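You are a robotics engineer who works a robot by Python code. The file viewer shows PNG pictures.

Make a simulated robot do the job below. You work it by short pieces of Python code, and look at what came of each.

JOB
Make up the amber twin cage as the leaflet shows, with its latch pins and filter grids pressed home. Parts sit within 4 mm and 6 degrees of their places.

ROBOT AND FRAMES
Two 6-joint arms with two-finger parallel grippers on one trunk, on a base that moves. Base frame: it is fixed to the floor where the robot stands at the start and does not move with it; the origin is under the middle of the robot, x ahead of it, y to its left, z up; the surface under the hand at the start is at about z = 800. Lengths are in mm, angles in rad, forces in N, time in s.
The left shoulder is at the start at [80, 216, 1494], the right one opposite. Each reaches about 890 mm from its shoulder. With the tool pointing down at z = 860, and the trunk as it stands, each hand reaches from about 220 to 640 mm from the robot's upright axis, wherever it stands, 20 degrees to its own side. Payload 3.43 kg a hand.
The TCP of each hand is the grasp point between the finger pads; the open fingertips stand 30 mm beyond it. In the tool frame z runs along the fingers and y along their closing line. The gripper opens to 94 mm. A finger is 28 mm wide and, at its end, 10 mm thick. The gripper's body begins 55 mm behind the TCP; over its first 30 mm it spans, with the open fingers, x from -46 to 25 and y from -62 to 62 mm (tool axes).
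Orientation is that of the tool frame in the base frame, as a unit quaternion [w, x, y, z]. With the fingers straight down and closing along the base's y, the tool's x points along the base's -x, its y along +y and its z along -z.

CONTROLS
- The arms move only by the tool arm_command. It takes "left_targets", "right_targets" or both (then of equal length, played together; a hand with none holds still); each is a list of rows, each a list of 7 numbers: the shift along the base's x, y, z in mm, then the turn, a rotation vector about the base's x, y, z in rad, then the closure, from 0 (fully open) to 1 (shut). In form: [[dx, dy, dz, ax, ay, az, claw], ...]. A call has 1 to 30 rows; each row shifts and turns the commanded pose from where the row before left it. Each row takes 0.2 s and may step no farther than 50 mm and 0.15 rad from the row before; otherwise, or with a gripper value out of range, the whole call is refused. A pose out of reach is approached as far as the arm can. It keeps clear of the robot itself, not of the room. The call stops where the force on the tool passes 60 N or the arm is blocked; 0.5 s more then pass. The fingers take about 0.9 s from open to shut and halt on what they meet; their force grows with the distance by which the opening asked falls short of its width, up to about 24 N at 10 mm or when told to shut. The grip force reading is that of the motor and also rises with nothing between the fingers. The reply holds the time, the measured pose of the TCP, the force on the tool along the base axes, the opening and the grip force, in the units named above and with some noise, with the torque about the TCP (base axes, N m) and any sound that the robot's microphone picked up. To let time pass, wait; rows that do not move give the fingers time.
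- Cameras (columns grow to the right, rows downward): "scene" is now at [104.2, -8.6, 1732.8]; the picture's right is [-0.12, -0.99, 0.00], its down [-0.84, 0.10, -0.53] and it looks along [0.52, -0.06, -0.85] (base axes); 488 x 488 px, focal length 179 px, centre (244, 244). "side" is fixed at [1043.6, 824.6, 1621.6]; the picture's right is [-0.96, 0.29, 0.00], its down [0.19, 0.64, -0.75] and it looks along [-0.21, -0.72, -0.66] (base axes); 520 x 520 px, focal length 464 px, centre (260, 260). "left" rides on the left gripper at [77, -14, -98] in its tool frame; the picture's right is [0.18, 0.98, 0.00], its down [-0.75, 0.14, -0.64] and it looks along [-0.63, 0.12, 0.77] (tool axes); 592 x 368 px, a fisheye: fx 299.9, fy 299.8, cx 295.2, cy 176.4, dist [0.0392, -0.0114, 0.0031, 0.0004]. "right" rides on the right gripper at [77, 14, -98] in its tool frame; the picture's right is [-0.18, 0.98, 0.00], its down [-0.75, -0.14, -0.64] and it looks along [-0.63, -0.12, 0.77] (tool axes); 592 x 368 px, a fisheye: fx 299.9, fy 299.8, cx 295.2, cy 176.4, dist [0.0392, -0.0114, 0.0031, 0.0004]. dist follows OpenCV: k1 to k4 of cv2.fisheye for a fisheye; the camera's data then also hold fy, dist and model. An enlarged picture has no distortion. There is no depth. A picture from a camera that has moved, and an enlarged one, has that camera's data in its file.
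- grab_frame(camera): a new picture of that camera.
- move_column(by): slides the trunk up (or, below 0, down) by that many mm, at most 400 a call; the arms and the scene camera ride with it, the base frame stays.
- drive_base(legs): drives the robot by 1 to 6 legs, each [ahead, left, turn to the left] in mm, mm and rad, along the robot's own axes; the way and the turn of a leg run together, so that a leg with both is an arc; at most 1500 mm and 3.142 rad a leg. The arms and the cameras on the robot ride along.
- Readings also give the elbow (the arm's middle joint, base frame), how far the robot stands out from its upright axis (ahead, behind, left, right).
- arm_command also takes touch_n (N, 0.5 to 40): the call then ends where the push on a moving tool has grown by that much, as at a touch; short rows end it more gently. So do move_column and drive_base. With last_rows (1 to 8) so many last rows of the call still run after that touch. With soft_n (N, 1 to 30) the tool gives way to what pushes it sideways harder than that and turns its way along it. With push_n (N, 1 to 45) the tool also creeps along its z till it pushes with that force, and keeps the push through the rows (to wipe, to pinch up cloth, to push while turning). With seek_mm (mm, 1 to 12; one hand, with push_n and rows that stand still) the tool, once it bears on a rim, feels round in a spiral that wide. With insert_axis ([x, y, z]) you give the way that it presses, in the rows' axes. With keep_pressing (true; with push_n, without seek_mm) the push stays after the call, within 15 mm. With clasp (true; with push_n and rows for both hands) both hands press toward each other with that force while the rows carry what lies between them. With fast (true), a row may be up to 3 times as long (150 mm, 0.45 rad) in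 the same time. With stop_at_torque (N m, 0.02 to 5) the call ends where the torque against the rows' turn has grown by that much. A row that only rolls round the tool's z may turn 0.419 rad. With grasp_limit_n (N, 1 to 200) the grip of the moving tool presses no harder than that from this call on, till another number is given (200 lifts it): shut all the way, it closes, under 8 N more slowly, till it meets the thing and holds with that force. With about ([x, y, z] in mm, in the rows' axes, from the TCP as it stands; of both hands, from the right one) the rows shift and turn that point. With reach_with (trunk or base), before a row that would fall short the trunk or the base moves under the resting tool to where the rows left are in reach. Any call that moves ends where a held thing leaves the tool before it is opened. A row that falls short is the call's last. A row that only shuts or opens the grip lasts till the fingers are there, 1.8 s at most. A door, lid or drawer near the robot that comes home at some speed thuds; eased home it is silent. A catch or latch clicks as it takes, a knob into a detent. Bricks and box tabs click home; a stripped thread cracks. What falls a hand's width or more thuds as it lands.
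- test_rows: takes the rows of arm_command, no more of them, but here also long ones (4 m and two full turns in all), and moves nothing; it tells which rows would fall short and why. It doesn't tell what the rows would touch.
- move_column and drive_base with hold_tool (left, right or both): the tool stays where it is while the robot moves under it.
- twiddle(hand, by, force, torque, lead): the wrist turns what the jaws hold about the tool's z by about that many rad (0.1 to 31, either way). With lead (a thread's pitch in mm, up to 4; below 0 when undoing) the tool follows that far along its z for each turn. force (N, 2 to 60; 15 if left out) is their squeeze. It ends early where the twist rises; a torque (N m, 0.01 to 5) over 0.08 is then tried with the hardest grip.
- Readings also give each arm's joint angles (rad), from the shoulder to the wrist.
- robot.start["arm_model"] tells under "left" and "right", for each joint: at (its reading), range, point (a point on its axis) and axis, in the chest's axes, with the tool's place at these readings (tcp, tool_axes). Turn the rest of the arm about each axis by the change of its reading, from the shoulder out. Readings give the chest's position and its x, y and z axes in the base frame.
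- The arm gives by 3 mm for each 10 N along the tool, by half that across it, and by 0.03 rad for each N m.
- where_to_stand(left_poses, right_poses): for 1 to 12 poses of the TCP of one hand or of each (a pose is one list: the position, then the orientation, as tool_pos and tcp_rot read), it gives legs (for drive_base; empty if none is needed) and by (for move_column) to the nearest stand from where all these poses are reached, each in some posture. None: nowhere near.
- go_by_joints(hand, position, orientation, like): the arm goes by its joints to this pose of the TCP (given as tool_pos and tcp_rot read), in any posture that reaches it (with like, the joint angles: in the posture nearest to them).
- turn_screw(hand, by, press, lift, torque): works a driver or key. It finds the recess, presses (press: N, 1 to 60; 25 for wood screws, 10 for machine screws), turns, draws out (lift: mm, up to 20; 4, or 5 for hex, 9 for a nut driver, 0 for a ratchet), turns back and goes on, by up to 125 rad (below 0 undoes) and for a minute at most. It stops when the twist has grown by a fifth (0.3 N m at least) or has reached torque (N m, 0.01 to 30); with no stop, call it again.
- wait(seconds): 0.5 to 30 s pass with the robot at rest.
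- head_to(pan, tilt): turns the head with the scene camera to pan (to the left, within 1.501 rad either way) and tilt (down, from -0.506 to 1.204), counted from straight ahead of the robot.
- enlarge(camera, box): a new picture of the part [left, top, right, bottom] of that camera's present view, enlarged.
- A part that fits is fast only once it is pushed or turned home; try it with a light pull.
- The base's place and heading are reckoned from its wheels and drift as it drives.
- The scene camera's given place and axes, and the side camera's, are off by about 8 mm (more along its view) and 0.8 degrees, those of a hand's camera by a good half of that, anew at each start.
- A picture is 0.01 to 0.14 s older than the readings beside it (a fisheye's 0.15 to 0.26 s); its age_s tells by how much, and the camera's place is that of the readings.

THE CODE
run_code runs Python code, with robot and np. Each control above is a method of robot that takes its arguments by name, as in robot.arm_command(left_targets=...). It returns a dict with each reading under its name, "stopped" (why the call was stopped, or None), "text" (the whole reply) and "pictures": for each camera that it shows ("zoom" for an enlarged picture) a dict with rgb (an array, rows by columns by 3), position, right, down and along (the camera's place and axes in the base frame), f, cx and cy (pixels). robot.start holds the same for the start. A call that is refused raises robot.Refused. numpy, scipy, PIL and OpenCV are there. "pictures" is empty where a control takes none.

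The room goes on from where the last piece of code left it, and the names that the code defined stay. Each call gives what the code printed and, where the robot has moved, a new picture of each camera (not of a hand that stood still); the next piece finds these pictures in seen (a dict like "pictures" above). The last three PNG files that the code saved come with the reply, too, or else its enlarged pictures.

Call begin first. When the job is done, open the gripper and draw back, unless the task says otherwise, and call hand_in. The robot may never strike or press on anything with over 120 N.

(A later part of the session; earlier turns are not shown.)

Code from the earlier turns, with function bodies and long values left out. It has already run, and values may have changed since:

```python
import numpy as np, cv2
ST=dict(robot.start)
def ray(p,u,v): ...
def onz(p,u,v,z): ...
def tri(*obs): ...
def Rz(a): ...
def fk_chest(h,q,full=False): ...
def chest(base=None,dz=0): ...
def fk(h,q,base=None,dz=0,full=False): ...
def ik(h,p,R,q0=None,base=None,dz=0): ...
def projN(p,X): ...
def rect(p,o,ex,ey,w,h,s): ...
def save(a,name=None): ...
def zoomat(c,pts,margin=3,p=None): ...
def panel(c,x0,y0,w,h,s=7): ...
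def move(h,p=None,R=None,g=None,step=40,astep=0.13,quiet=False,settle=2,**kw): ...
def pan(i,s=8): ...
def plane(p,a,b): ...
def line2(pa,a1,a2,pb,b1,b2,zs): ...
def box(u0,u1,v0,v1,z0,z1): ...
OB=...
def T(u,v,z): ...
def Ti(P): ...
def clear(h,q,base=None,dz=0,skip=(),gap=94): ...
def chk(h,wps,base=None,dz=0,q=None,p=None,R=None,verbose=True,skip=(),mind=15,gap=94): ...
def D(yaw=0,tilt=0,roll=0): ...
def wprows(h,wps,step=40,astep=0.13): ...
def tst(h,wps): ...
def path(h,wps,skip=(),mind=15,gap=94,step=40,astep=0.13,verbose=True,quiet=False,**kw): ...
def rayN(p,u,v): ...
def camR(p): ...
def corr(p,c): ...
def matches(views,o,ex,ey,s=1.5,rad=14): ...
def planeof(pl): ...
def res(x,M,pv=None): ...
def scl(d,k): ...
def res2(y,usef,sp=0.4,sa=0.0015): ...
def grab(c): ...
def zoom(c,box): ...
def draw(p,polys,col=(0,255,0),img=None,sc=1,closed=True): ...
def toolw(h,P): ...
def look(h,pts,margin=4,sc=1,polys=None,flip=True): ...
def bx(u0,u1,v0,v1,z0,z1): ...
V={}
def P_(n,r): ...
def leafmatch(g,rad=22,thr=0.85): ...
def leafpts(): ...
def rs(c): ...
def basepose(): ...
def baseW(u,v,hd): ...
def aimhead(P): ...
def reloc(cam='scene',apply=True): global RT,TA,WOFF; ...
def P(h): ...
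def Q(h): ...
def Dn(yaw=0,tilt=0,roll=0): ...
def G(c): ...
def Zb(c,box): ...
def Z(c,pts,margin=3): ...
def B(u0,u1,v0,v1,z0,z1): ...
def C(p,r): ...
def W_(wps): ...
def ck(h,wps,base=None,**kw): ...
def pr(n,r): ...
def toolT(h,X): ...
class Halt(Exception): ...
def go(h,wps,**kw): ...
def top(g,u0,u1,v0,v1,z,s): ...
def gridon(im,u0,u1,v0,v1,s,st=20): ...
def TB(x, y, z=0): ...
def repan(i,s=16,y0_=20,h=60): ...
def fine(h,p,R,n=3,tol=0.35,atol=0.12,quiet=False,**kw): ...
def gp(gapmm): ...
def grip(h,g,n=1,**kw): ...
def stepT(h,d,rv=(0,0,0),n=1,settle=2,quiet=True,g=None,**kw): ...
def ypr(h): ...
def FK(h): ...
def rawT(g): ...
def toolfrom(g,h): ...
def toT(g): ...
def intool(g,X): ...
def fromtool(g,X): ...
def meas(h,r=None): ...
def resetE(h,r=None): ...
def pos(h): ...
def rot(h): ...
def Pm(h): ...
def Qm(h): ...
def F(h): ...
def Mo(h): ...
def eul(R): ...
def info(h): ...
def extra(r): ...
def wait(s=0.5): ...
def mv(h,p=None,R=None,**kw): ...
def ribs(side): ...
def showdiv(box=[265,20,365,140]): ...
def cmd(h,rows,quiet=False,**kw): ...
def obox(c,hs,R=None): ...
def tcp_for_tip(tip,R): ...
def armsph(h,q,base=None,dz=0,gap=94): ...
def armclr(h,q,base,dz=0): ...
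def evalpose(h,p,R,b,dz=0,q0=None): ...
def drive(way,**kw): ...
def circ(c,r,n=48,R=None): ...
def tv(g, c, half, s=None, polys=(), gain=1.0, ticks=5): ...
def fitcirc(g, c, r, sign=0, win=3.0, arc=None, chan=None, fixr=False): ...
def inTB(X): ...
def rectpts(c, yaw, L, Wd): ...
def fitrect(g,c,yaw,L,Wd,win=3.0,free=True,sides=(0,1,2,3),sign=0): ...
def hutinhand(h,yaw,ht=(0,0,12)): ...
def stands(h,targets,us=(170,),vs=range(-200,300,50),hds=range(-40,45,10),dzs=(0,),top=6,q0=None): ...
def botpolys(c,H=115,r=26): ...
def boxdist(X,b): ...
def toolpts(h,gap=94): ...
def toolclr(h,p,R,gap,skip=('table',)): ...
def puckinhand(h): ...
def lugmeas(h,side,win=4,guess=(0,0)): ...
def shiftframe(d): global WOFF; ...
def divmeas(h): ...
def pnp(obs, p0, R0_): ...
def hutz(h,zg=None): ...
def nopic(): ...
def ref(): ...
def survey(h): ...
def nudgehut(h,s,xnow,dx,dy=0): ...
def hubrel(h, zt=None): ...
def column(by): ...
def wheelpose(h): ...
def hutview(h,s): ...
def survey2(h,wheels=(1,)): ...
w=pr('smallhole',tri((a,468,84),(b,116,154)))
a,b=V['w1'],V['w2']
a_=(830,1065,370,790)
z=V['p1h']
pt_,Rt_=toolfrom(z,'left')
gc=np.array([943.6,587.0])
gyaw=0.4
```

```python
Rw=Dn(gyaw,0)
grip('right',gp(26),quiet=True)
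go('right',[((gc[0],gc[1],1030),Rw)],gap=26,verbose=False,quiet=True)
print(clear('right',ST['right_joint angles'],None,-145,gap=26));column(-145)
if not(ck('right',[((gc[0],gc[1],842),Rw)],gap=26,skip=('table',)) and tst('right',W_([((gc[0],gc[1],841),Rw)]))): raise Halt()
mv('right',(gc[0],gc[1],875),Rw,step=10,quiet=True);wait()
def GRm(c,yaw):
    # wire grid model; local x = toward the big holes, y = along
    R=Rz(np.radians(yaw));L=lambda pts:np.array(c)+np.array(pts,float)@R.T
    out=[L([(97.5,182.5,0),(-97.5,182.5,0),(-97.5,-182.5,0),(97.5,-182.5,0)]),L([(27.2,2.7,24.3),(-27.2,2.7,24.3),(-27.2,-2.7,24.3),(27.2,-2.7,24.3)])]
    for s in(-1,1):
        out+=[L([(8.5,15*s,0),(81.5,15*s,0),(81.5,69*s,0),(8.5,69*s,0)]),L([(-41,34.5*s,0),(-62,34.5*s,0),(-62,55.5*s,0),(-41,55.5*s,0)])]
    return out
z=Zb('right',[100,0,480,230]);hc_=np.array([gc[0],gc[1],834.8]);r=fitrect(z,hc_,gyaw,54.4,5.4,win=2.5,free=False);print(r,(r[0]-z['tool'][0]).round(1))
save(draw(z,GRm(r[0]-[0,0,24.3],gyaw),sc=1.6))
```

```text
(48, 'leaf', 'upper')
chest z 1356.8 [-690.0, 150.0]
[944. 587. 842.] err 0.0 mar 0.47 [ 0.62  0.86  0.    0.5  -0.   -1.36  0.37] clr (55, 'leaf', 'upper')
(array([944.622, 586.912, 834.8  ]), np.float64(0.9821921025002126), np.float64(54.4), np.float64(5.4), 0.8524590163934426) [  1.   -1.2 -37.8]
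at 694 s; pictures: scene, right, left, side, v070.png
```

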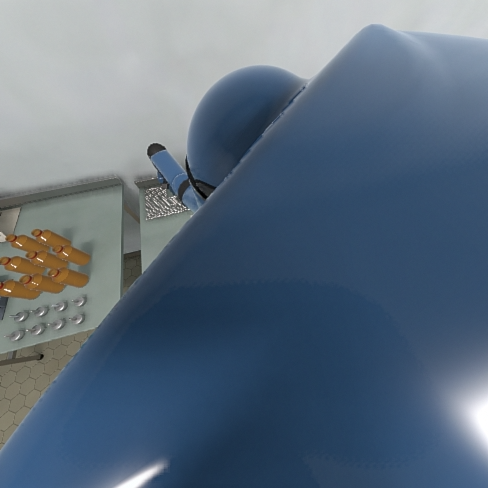

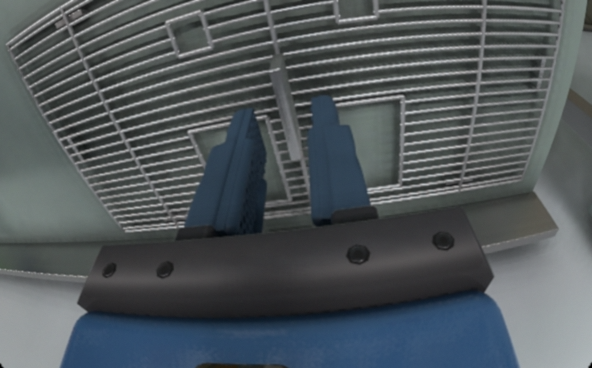

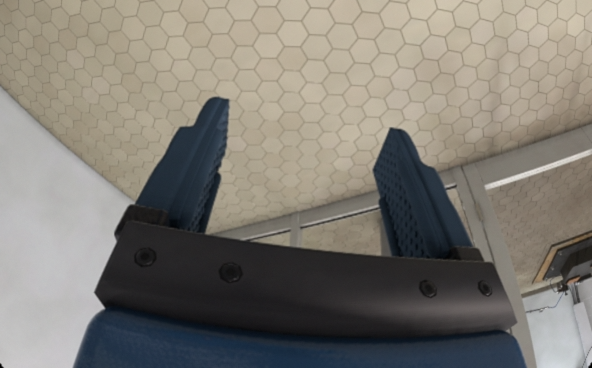

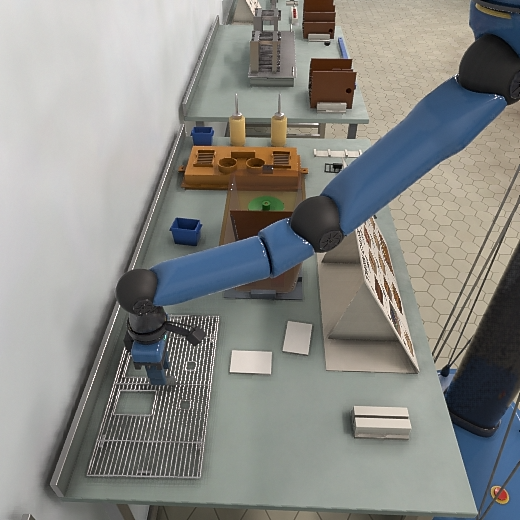

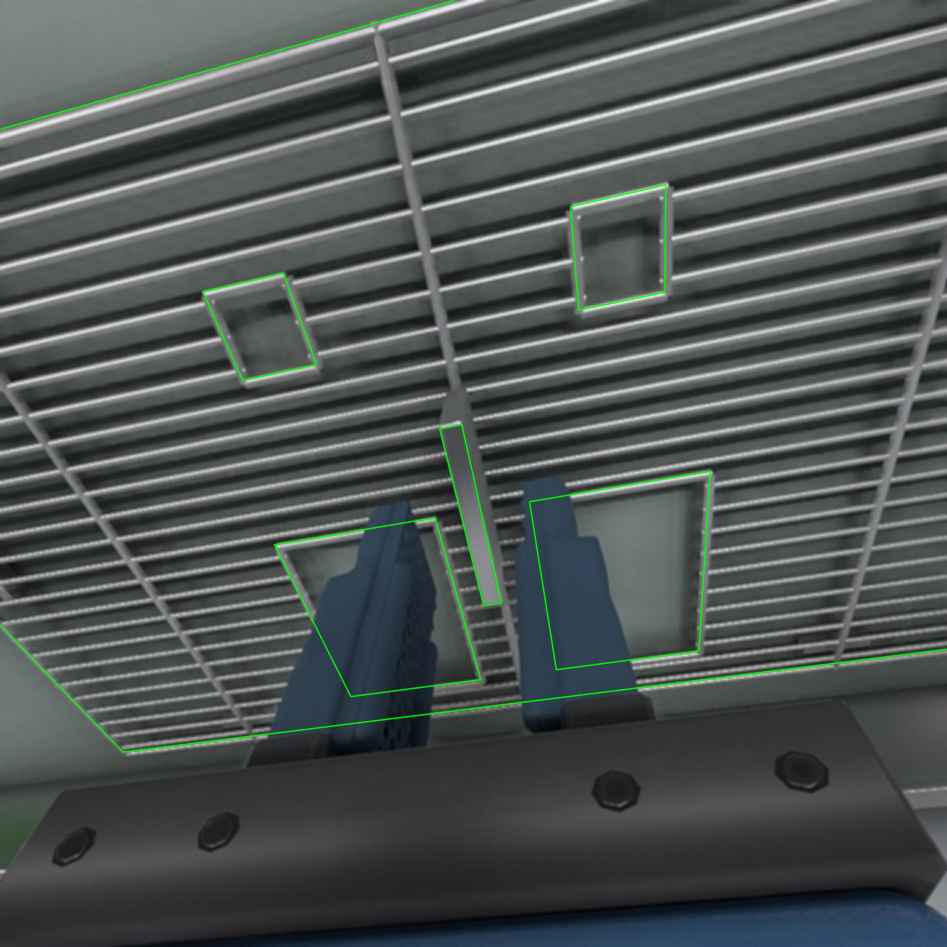

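```python
import inspect
info('right') if 'info' in globals() else None
print(P('right'),eul(Q('right')) if True else '')
print(basepose())
print(list(OB.keys()))
```

```text
right cmd [943.7 587.2 873.9] meas [943.7 587.5 872.9] ypr [ 0.4 -0.  -0. ] F [-0.4 -0.2  0.4] M [-0.03  0.02 -0.04] gap 26.2 gf 0.0 t 693.5
[943.662 587.227 873.927] [ 0.397 -0.012 -0.014]
(np.float64(163.233490939914), np.float64(414.5979464394997), np.float64(57.37173319064194))
['table', 'wall', 'lip', 'leaf', 'leafprop', 'leafprop2', 'divh', 'lid', 'bot1', 'bot2', 'blue1', 'blue2', 'pins', 'tubF', 'tubB', 'tubL', 'tubR', 'rimF', 'rimB', 'rimL', 'rimR', 'lugL', 'lugR', 'divd', 'hutLin', 'pegL', 'neck1', 'noz1', 'neck2', 'noz2', 'lidfl', 'lidtop', 'hutRin', 'pegR', 'wheelR', 'hubR', 'wheelL', 'hubL']
at 694 s; pictures: none, as the robot has not moved
```

```python
g=G('right')
save(g['rgb'])
```

```text
at 694 s; pictures: v071.png
```

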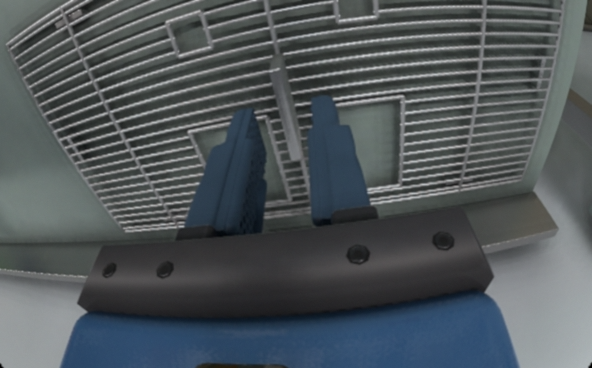

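```python
h='right'
stepT(h,(1.0,-1.2,0))
stepT(h,(0,0,-20),n=2)
stepT(h,(0,0,-10),n=2,touch_n=4,quiet=False)
g=G('right');save(cv2.resize(g['rgb'][20:260,170:430],None,fx=3,fy=3,interpolation=cv2.INTER_CUBIC))
```

```text
right cmd [943.9 586.6 844.2] meas [942.9 587.3 844.6] ypr [ 0.4 -0.  -0. ] F [0.4 0.3 0.3] M [0.01 0.   0.04] gap 26.2 gf 0.2 t 696.1
at 696 s; pictures: scene, right, side, v072.png
```

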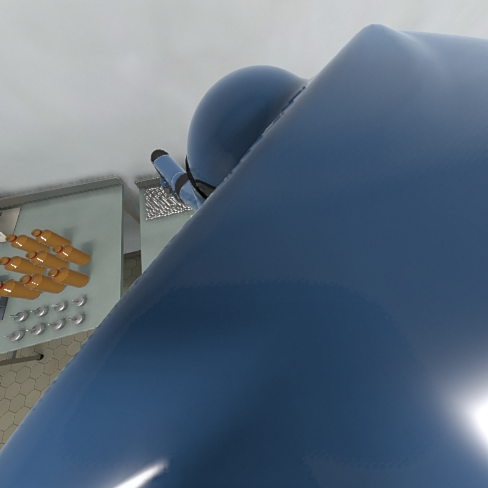

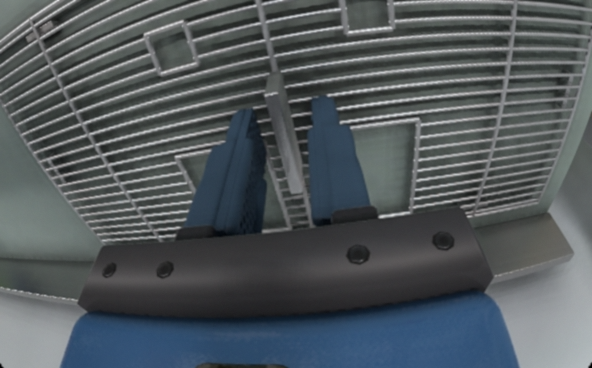

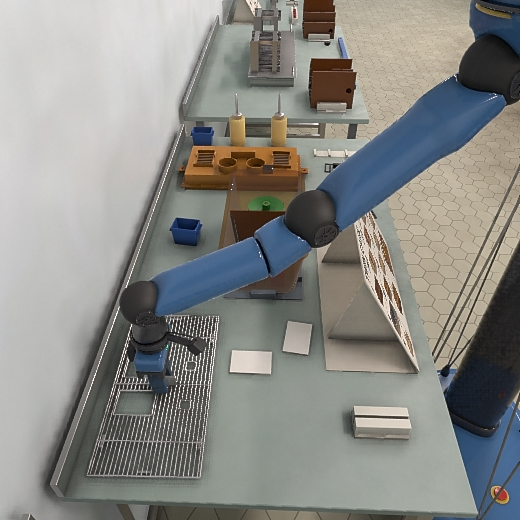

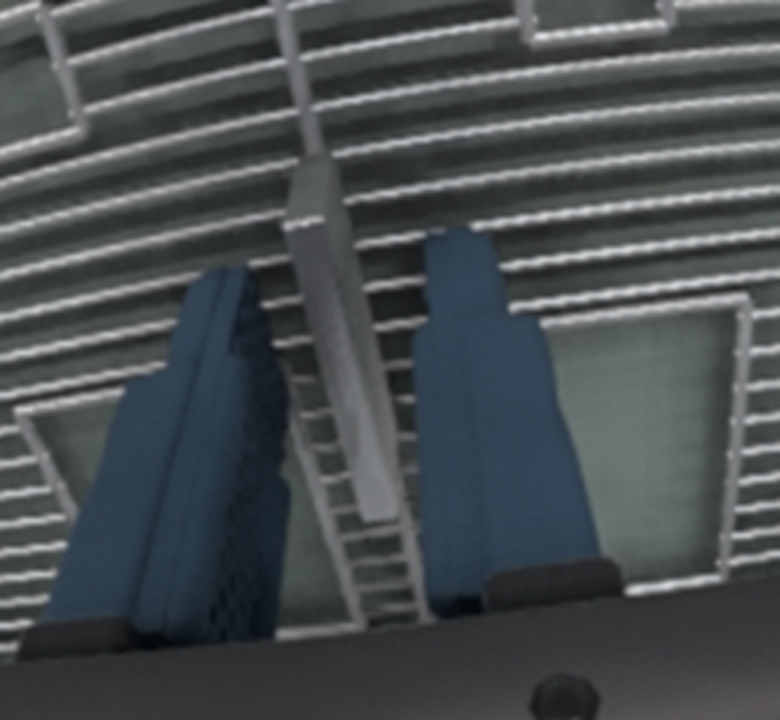

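```python
stepT(h,(0.5,0,-1.5),touch_n=4)
grip(h,gp(10));grip(h,1.0,2)
g0=G('right')
stepT(h,(0,0,8),n=4,quiet=False)
wait(1.0)
g1=G('right')
print(np.abs(g0['rgb'].astype(int)-g1['rgb'].astype(int)).mean())
save(np.hstack([cv2.resize(x['rgb'][0:260,100:480],None,fx=2,fy=2,interpolation=cv2.INTER_CUBIC) for x in(g0,g1)]))
```

```text
right cmd [944.4 586.6 842.7] meas [943.1 586.9 842.2] ypr [ 0.4 -0.  -0.2] F [-0.4  0.5  0.6] M [-0.   -0.03 -0.02] gap 10.2 gf 0.1 t 697.7
right cmd [944.4 586.6 842.7] meas [943.3 586.9 842.6] ypr [ 0.5 -0.  -0.1] F [-1.1 -0.5 -1.1] M [ 0.03 -0.19  0.03] gap 5.9 gf 24.1 t 698.7
right cmd [944.4 586.6 850.7] meas [943.9 587.7 851.2] ypr [ 0.4 -0.  -0.1] F [-0.1  0.5 -3.6] M [ 0.01 -0.03  0.01] gap 5.9 gf 24.1 t 700.1
10.58949795583627
at 701 s; pictures: scene, right, side, v073.png
```

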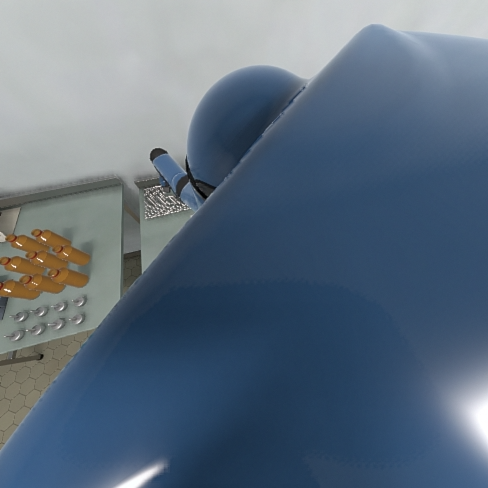

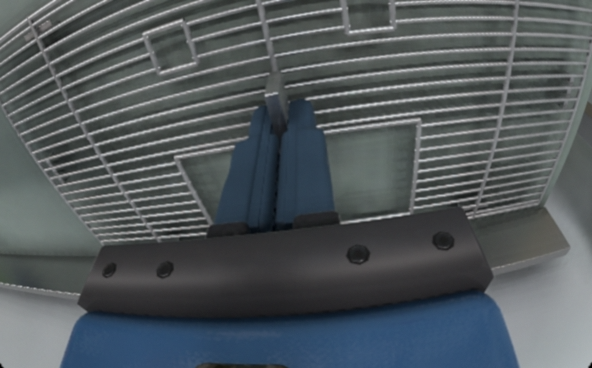

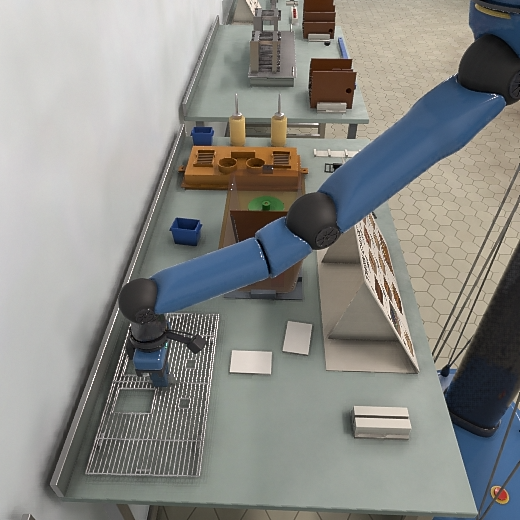

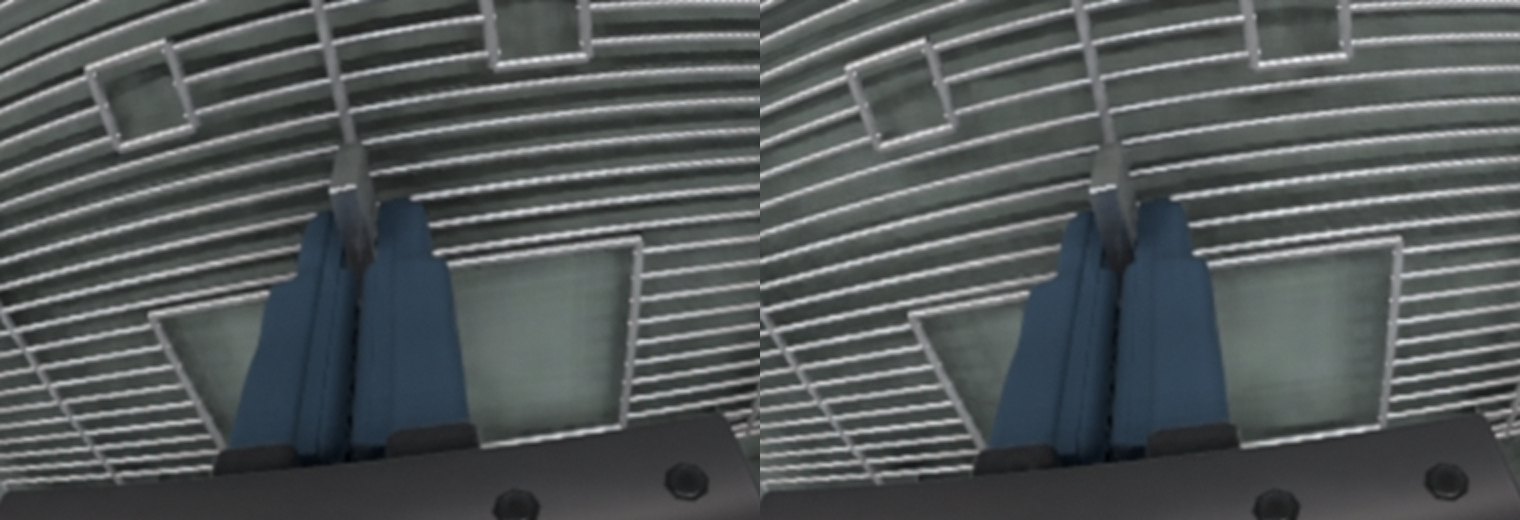

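```python
def slip(ref,g,boxes):
    out=[]
    a=cv2.cvtColor(ref['rgb'],cv2.COLOR_RGB2GRAY).astype(np.float32);b=cv2.cvtColor(g['rgb'],cv2.COLOR_RGB2GRAY).astype(np.float32)
    for (l,t,r,bt) in boxes:
        m=8;L0,T0=max(0,l-m),max(0,t-m)
        A=cv2.resize(a[t:bt,l:r],None,fx=4,fy=4,interpolation=cv2.INTER_CUBIC);Bm=cv2.resize(b[T0:bt+m,L0:r+m],None,fx=4,fy=4,interpolation=cv2.INTER_CUBIC)
        res=cv2.matchTemplate(Bm,A,cv2.TM_CCOEFF_NORMED);_,mx,_,loc=cv2.minMaxLoc(res)
        out.append((round(loc[0]/4-(l-L0),2),round(loc[1]/4-(t-T0),2),round(mx,2)))
    return out
GB=[(135,15,205,80),(335,0,405,40),(380,105,440,170),(165,140,215,190)]
gref=g1
print(slip(g0,g1,GB))
for by in (10,25):
    column(by);wait(0.6);g=G('right');info(h);print(slip(gref,g,GB))
save(g['rgb'])
```

```text
[(0.0, -0.25, 0.86), (0.0, 0.0, 0.91), (0.0, 0.0, 0.96), (0.0, 0.0, 0.98)]
chest z 1366.7 [-700.0, 140.0]
right cmd [943.8 588.2 859.8] meas [943.8 588.2 859.8] ypr [ 0.4  0.  -0.1] F [ 0.6 -0.1 -3.2] M [ 0.01 -0.02  0.02] gap 5.9 gf 24.2 t 702.5
[(-0.25, 0.0, 0.93), (0.0, 0.0, 0.95), (0.0, 0.0, 0.98), (0.0, 0.0, 0.98)]
chest z 1393.5 [-725.0, 115.0]
right cmd [943.9 586.7 885.1] meas [943.9 586.7 885.1] ypr [ 0.4 -0.  -0.1] F [ 0.4 -0.4 -4.1] M [-0.01 -0.    0.02] gap 5.9 gf 24.7 t 704.1
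[(-0.25, 0.0, 0.9), (0.0, 0.0, 0.94), (0.0, 0.0, 0.94), (0.0, 0.0, 0.96)]
at 704 s; pictures: scene, right, left, side, v074.png
```

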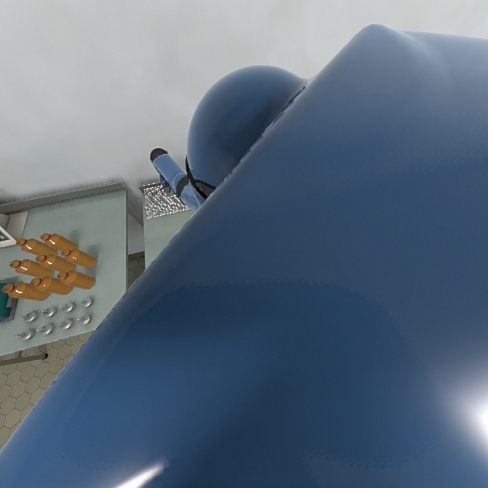

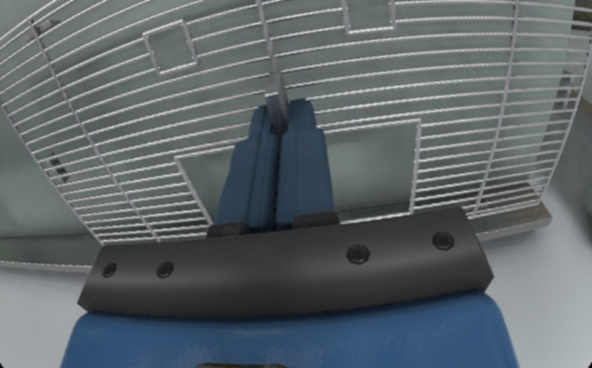

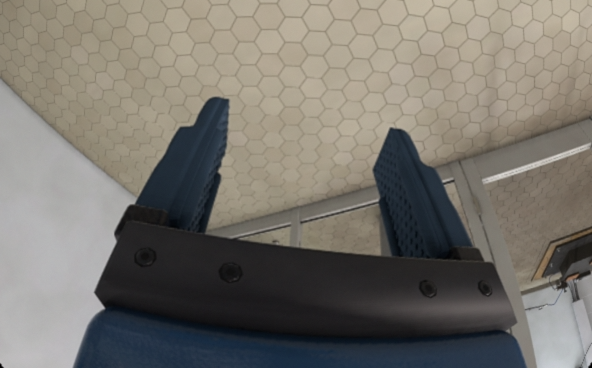

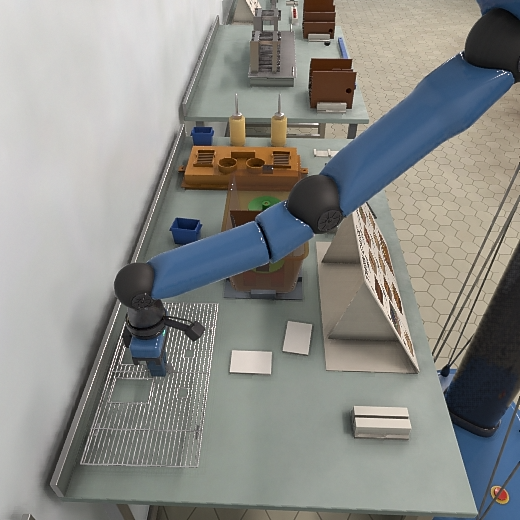

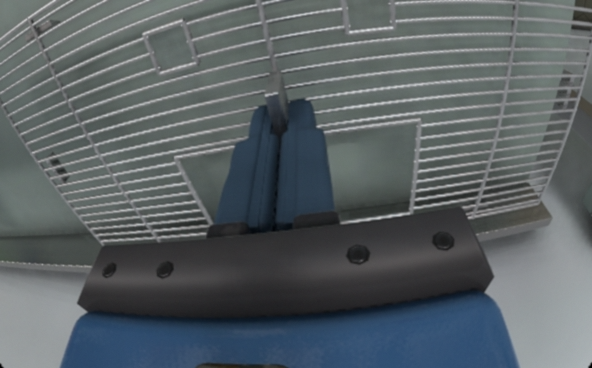

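```python
for by in (35,35,38):
    column(by);g=G('right');info(h);s=slip(gref,g,GB);print(s)
    if max(abs(x[0])+abs(x[1]) for x in s)>1.5: print('SLIP');break
p=P(h)
wps=[((840,610,p[2]-20),Dn(0.4)),((835,610,915),Dn(0.4))]+[((835,610,915),Dn(a)) for a in(45,90,135,179.6)]
print(ck(h,wps,gap=6))
print(tst(h,W_(wps)))
```

```text
chest z 1428.5 [-760.0, 80.0]
right cmd [943.8 587.4 919.8] meas [943.8 587.4 919.8] ypr [ 0.4  0.  -0.1] F [-0.2 -0.4 -4.1] M [ 0.01 -0.01  0.02] gap 5.9 gf 24.3 t 705.2
[(-0.25, 0.0, 0.74), (0.25, 0.0, 0.85), (0.0, 0.0, 0.88), (0.0, 0.0, 0.92)]
chest z 1464.4 [-795.0, 45.0]
right cmd [943.6 587.4 955.8] meas [943.6 587.4 955.8] ypr [ 0.4 -0.  -0.1] F [-0.7  0.5 -3.9] M [ 0.01 -0.04  0.02] gap 5.9 gf 23.7 t 706.3
[(-1.0, 0.25, 0.74), (0.5, 0.0, 0.71), (0.0, 0.0, 0.8), (0.0, 0.0, 0.82)]
chest z 1501.3 [-833.0, 7.0]
right cmd [944.4 588.2 992.9] meas [944.4 588.2 992.9] ypr [ 0.4  0.1 -0.1] F [-0.3 -0.1 -4.3] M [-0.01  0.02  0.  ] gap 5.9 gf 24.5 t 707.5
[(-0.75, 0.25, 0.76), (0.5, 0.0, 0.69), (0.0, 0.0, 0.84), (0.0, 0.0, 0.87)]
[840. 610. 973.] err 0.0 mar 0.37 [ 0.51  0.47  0.    1.16 -0.   -1.63  0.49] clr (70, 'leaf', 'fore')
[835. 610. 915.] err 0.0 mar 0.47 [ 0.5   0.49  0.    0.95 -0.   -1.44  0.49] clr (63, 'leaf', 'fore')
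[835. 610. 915.] err 0.0 mar 0.57 [ 0.5   0.49  0.    0.95 -0.   -1.44 -0.28] clr (63, 'leaf', 'fore')
[835. 610. 915.] err 0.0 mar 0.57 [ 0.5   0.49  0.    0.95 -0.   -1.44 -1.07] clr (63, 'leaf', 'fore')
[835. 610. 915.] err 0.0 mar 0.57 [ 0.5   0.49  0.    0.95 -0.   -1.44 -1.86] clr (63, 'leaf', 'fore')
[835. 610. 915.] err 0.0 mar 0.37 [ 0.5   0.49  0.    0.95 -0.   -1.44 -2.63] clr (63, 'leaf', 'fore')
True
True
at 707 s; pictures: scene, right, left, side
```

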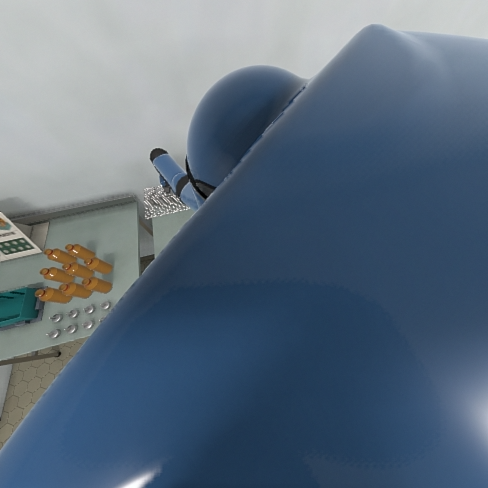

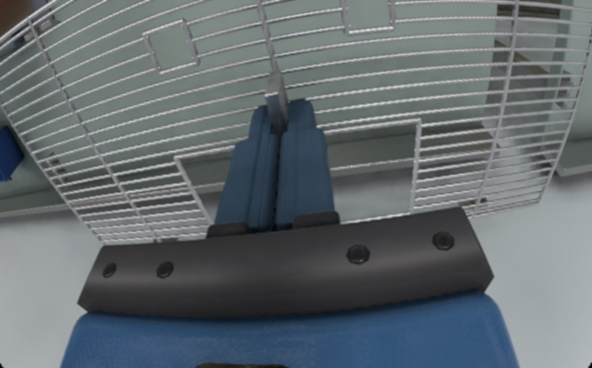

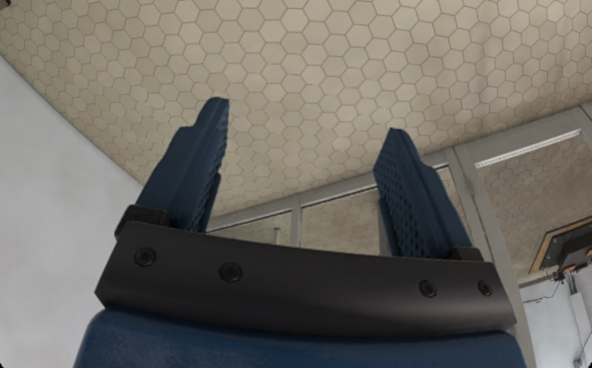

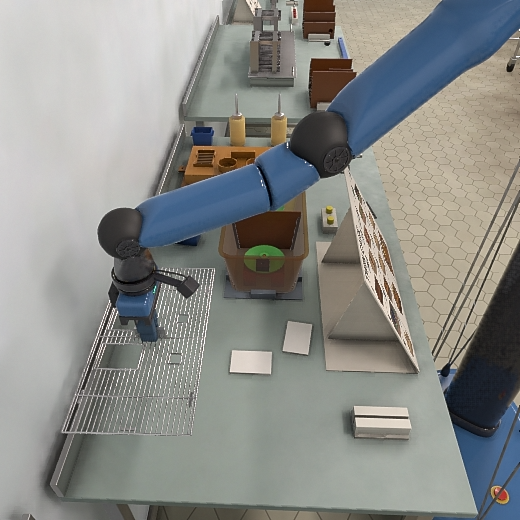

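```python
go(h,[((840,610,965),Dn(0.4)),((835,610,915),Dn(0.4))],gap=6,step=18,verbose=False)
g=G('right');print(slip(gref,g,GB))
go(h,[((835,610,915),Dn(45)),((835,610,915),Dn(90))],gap=6,astep=0.07,verbose=False)
g=G('right');print(slip(gref,g,GB))
```

```text
right cmd [835. 610. 915.] meas [832.9 609.2 915.3] ypr [ 0.5 -0.1  0.4] F [-0.4 -0.1 -3.6] M [ 0.01 -0.01  0.01] gap 5.9 gf 24.0 t 710.0
[(-8.0, -5.0, 0.16), (0.5, 0.0, 0.89), (0.0, 0.0, 0.95), (0.0, 0.0, 0.96)]
right cmd [835.2 609.  915.5] meas [835.5 608.  915.9] ypr [90.   0.   0.3] F [-0.3 -0.4 -2.5] M [-0.01  0.03 -0.01] gap 5.9 gf 23.6 t 715.3
[(1.0, 0.5, 0.72), (1.25, 0.0, 0.71), (0.5, 0.0, 0.9), (0.5, 1.0, 0.72)]
at 715 s; pictures: scene, right, side
```

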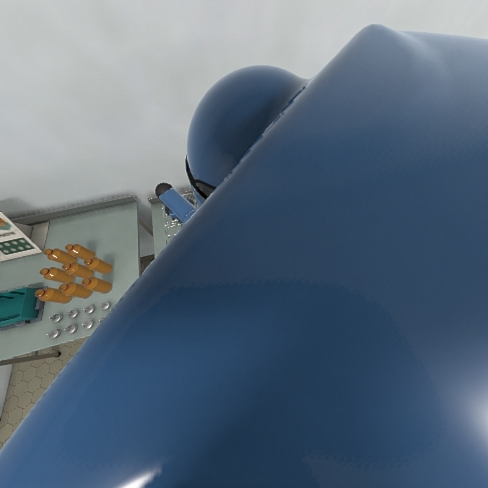

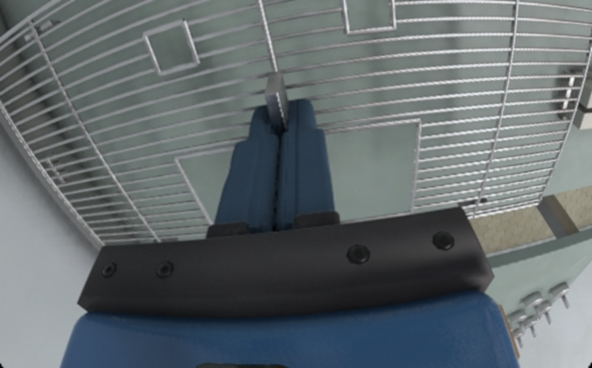

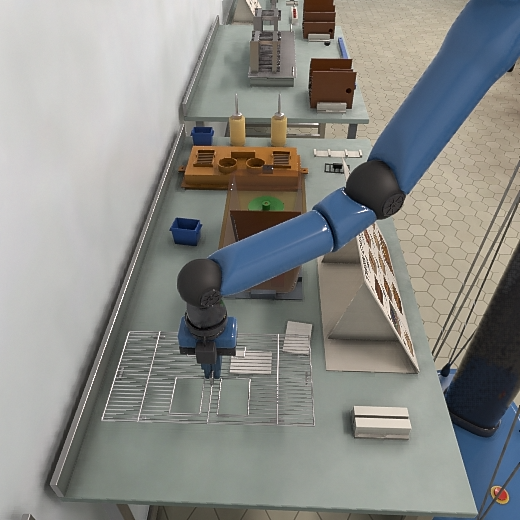

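```python
go(h,[((835,610,915),Dn(135)),((835,610,915),Dn(179.6))],gap=6,astep=0.07,verbose=False)
g=G('right');print(slip(gref,g,GB));gref180=g
print(ck(h,[((835,610,1015),Dn(179.6)),((830,560,1020),Dn(179.6))],gap=6))
for b in [(167,30,57),(167,0,57),(167,-20,50),(167,60,57)]:
    for z in(1020,975):
        print(b,z,evalpose(h,(748,155,z),Dn(179.6),b,0))
```

```text
right cmd [835. 610. 915.] meas [833.  610.7 913.6] ypr [179.9   0.1   0.2] F [-1.  -0.2 -4.3] M [-0.01 -0.01  0.04] gap 5.9 gf 23.8 t 720.6
[(1.0, 1.25, 0.82), (3.5, 1.75, 0.51), (0.5, 2.75, 0.25), (0.25, 1.5, 0.64)]
[ 835.  610. 1015.] err 0.0 mar 0.24 [ 0.5   0.46  0.    1.31 -0.   -1.77 -2.64] clr (65, 'leaf', 'fore')
[ 830.  560. 1020.] err 0.0 mar 0.18 [ 0.59  0.38  0.    1.45 -0.   -1.83 -2.72] clr (60, 'leaf', 'fore')
True
(167, 30, 57) 1020 (array([ 0.537,  0.14 ,  0.   ,  1.79 , -0.   , -1.93 , -2.677]), 1.1640184953507125e-12, 0.07717745849260327, 48.77164752864725)
(167, 30, 57) 975 (array([ 0.537,  0.119,  0.   ,  1.674, -0.   , -1.793, -2.677]), 1.1684517198463336e-10, 0.21449591829032588, 37.43409067001633)
(167, 0, 57) 1020 (array([ 0.472,  0.178,  0.   ,  1.74 , -0.   , -1.919, -2.612]), 3.774273234645165e-13, 0.08858276849702396, 57.31498817032755)
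(167, 0, 57) 975 (array([ 0.472,  0.158,  0.   ,  1.624, -0.   , -1.782, -2.612]), 7.702048474282419e-13, 0.22510819803218163, 46.775993719975574)
(167, -20, 50) 1020 (array([ 0.267,  0.263,  0.   ,  1.623, -0.   , -1.887, -2.529]), 9.603975070563216e-11, 0.12026174948163426, 72.31997547873858)
(167, -20, 50) 975 (array([ 0.267,  0.247,  0.   ,  1.504, -0.   , -1.752, -2.529]), 2.1580670859744375e-13, 0.25562383364710173, 61.711410920747255)
(167, 60, 57) 1020 (array([ 0.607,  0.107,  0.   ,  1.831, -0.   , -1.939, -2.747]), 2.2857221749010953e-10, 0.06855952038406721, 41.53686992272685)
(167, 60, 57) 975 (array([ 0.607,  0.085,  0.   ,  1.715, -0.   , -1.8  , -2.747]), 3.012021211509662e-13, 0.20667195076756584, 29.342915653711387)
at 721 s; pictures: scene, right, side
```

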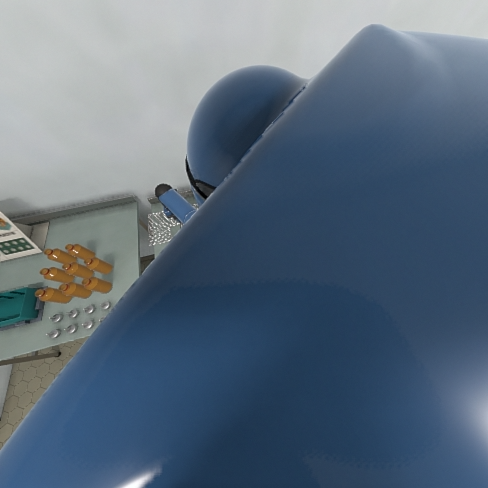

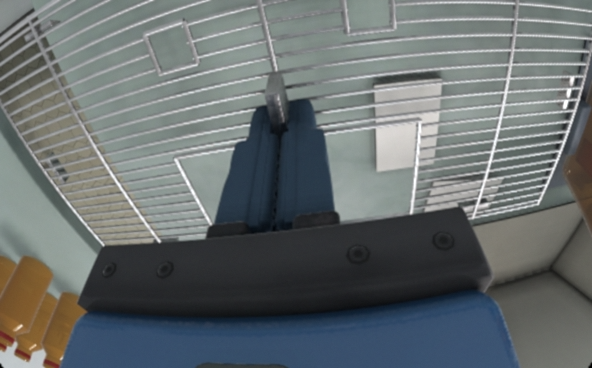

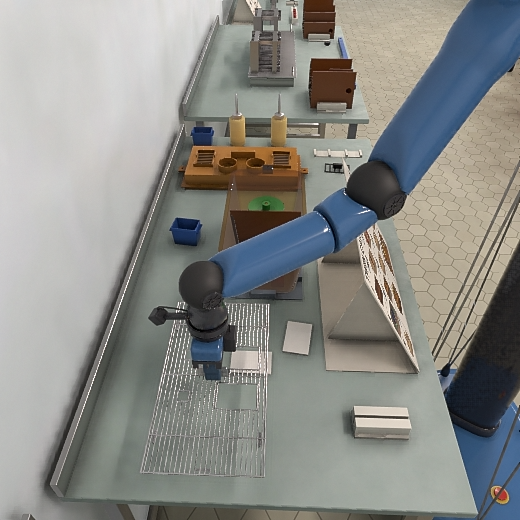

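```python
def pair(a,b,bx,sc=3):
    l,t,r,bt=bx
    return np.vstack([cv2.resize(x['rgb'][t:bt,l:r],None,fx=sc,fy=sc,interpolation=cv2.INTER_CUBIC) for x in(a,b)])
save(pair(gref,gref180,(120,0,460,190),4))
A=cv2.cvtColor(gref['rgb'],cv2.COLOR_RGB2GRAY);Bq=cv2.cvtColor(gref180['rgb'],cv2.COLOR_RGB2GRAY)
save(cv2.resize(np.dstack([A,Bq,Bq])[:260],None,fx=2.5,fy=2.5,interpolation=cv2.INTER_CUBIC))
```

```text
at 721 s; pictures: v075.png, v076.png
```

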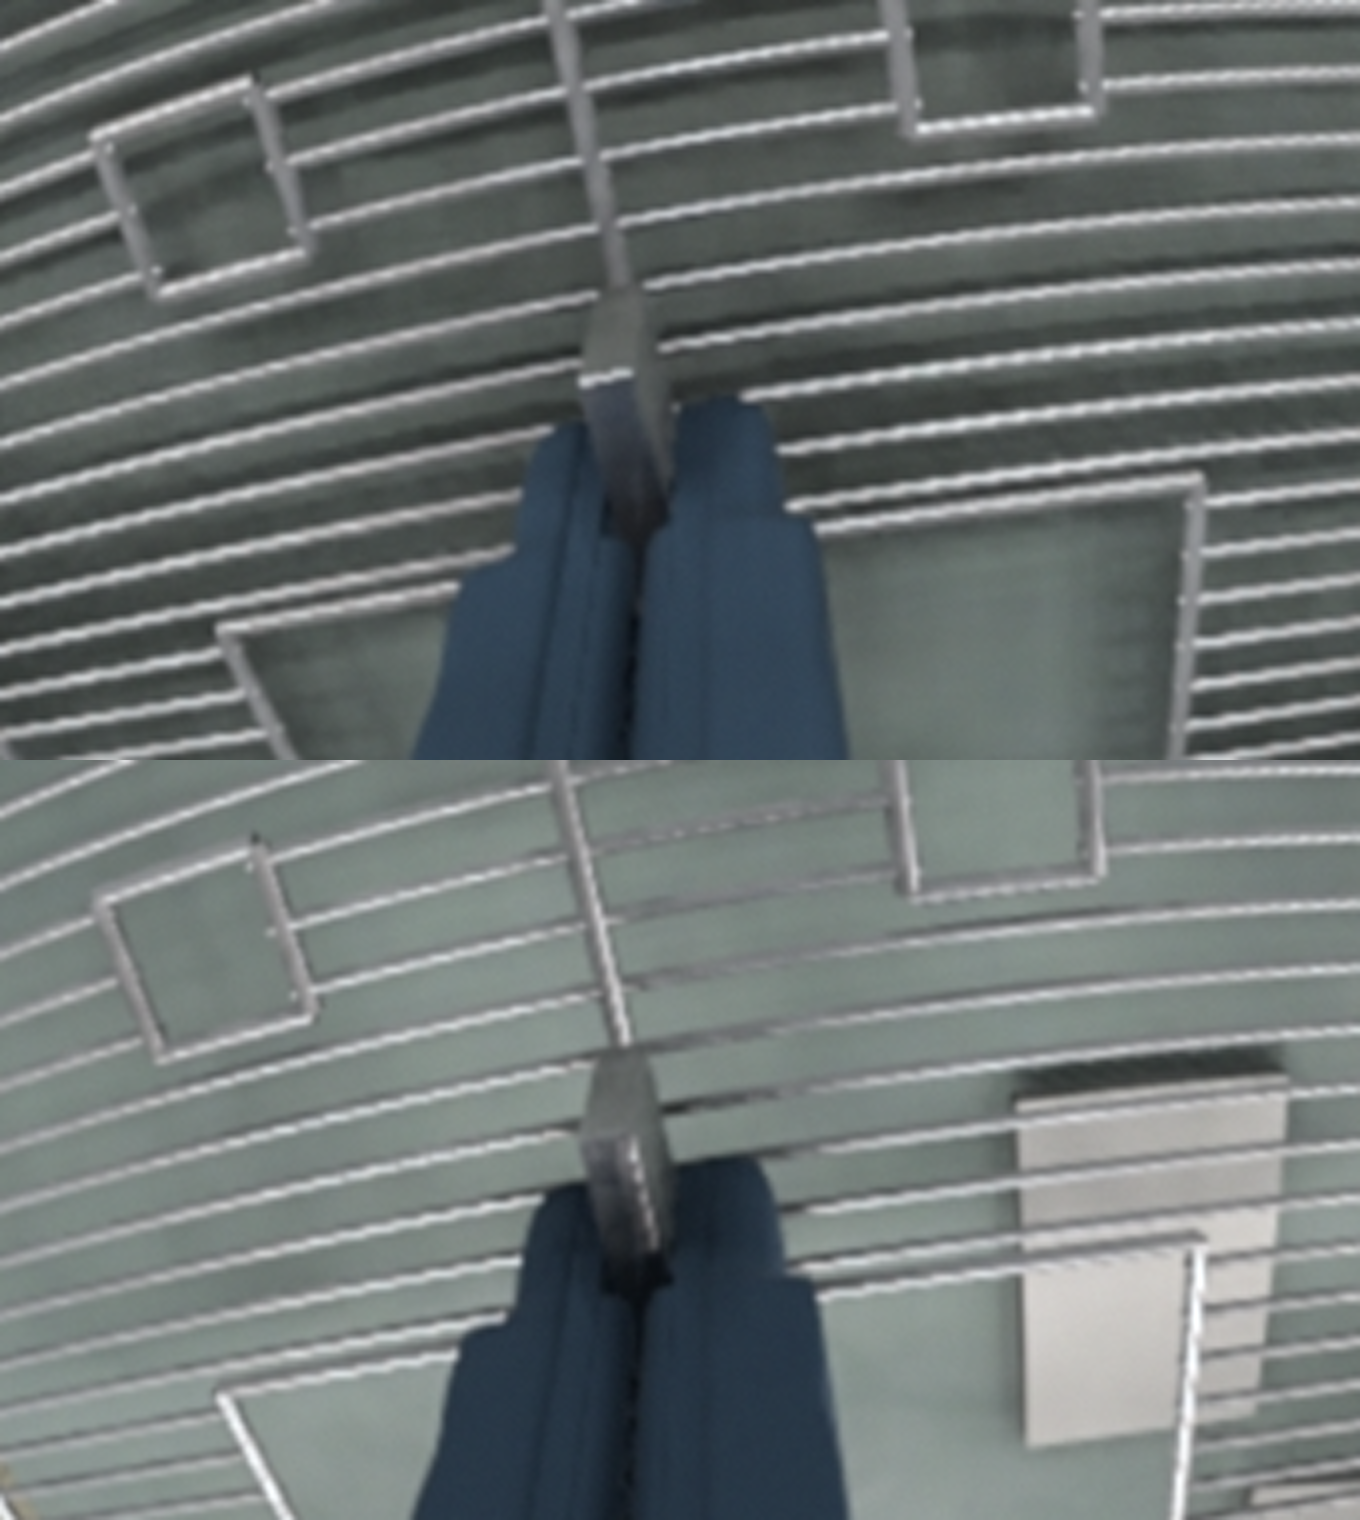

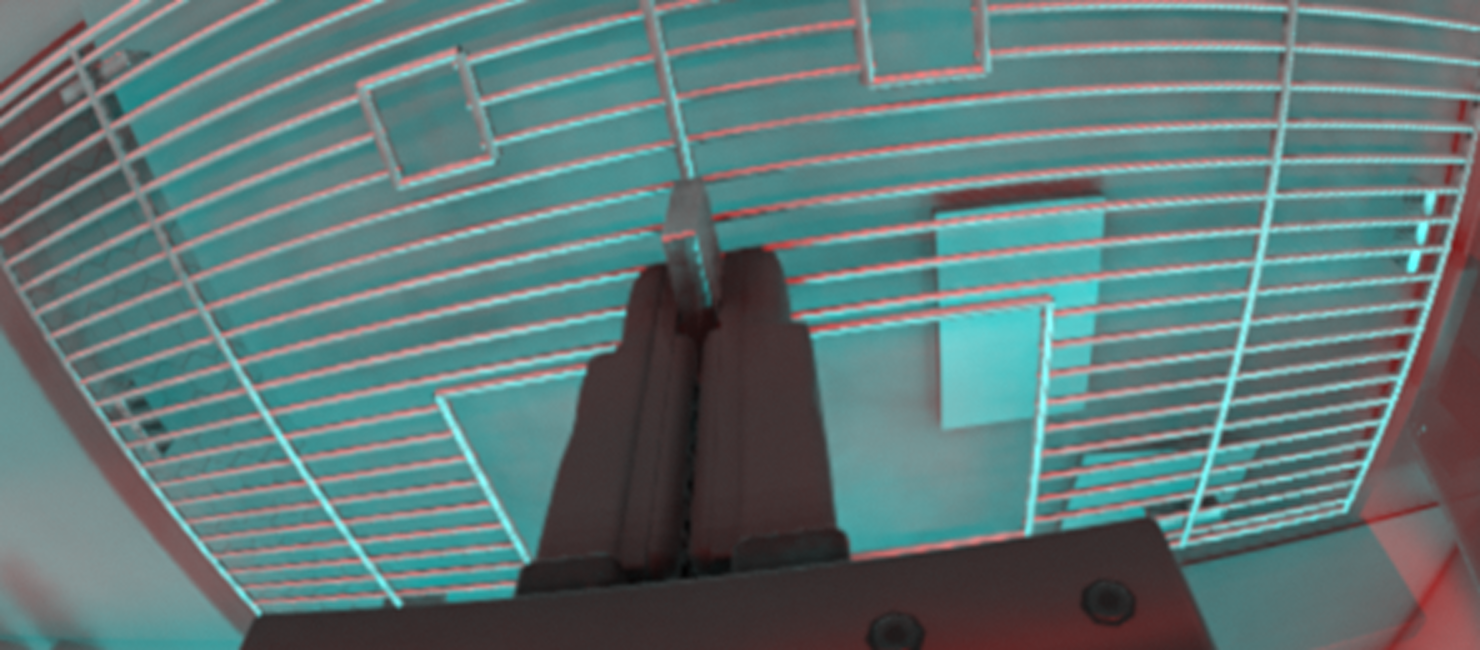

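```python
go(h,[((835,600,960),Dn(179.6)),((825,565,1015),Dn(179.6))],gap=6,step=15,verbose=False)
g=G('right');print(slip(gref180,g,GB))
drive([(165,200,57.4)])
g=G('right');print(slip(gref180,g,GB));info(h)
```

```text
right cmd [ 825.  565. 1015.] meas [ 824.   565.  1016.1] ypr [179.8   0.1   0.3] F [ 0.7  0.9 -3.3] M [0.   0.03 0.01] gap 5.9 gf 24.3 t 722.9
[(-0.25, 0.25, 0.87), (0.0, 0.0, 0.63), (-0.25, -1.5, 0.67), (0.0, 0.0, 0.96)]
legs [[-179.7, -117.26, 0.0]] clear (48, 'tubB', 'finger', 'right')
stopped: None base [162.8 201.4  57.5]
[(-0.25, 0.25, 0.92), (-0.5, 0.0, 0.34), (-0.25, -2.0, 0.34), (-0.25, 0.0, 0.71)]
right cmd [ 827.7  350.9 1016.1] meas [ 827.7  350.9 1016.1] ypr [179.7   0.1   0.1] F [-0.6  0.  -3.5] M [0.02 0.01 0.  ] gap 5.9 gf 24.1 t 725.4
at 725 s; pictures: scene, right, left, side
```

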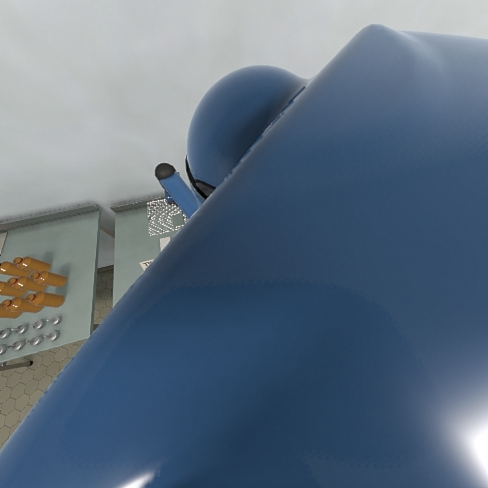

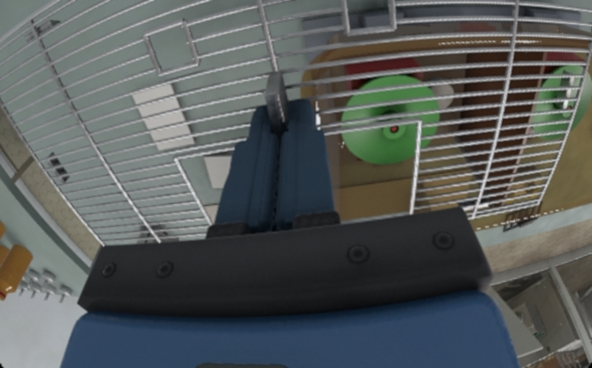

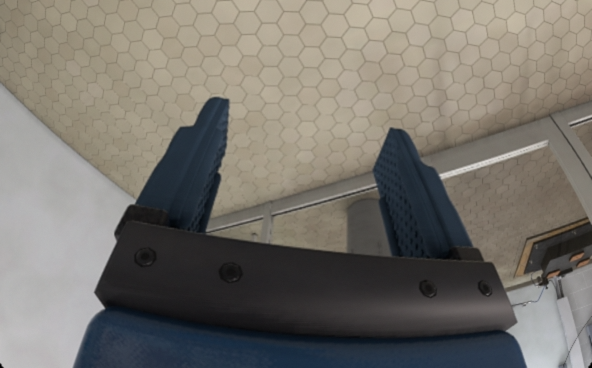

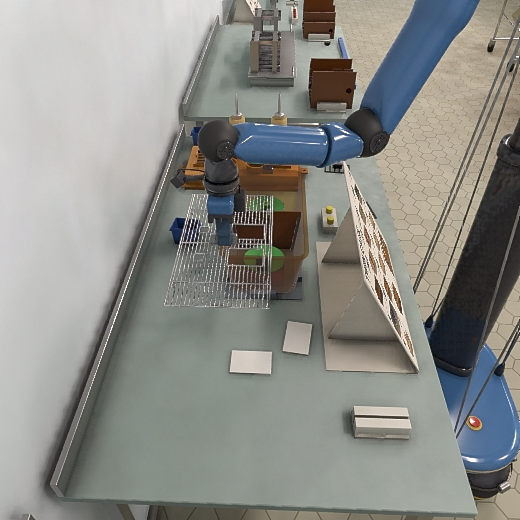

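```python
drive([(165,0,57.4)])
g=G('right');print(slip(gref180,g,GB));info(h)
try:
    aimhead(T(490,330,930));reloc()
except Exception as e: print('reloc',e)
print(basepose(),P(h))
```

```text
legs [[-168.77, -109.97, -0.0]] clear (47, 'tubB', 'finger', 'right')
stopped: None base [164.3   1.4  57.3]
[(0.0, 0.0, 0.8), (-0.5, 0.0, 0.31), (-0.25, -2.25, 0.35), (-0.25, -0.25, 0.71)]
right cmd [ 829.   151.1 1015.5] meas [ 829.   151.1 1015.5] ypr [179.5   0.2   0.3] F [ 0.3 -0.2 -3.6] M [-0.02  0.03  0.  ] gap 5.9 gf 23.8 t 727.5
reloc n 120 shift [-2.   3.7] deg 0.08 res 0.04
base [165.9  -2.2  57.2]
(np.float64(165.90702439653302), np.float64(-2.235688908187196), np.float64(57.17374523482505)) [ 830.782  146.854 1015.504]
at 731 s; pictures: scene, right, left, side, 1440_zoom.png
```

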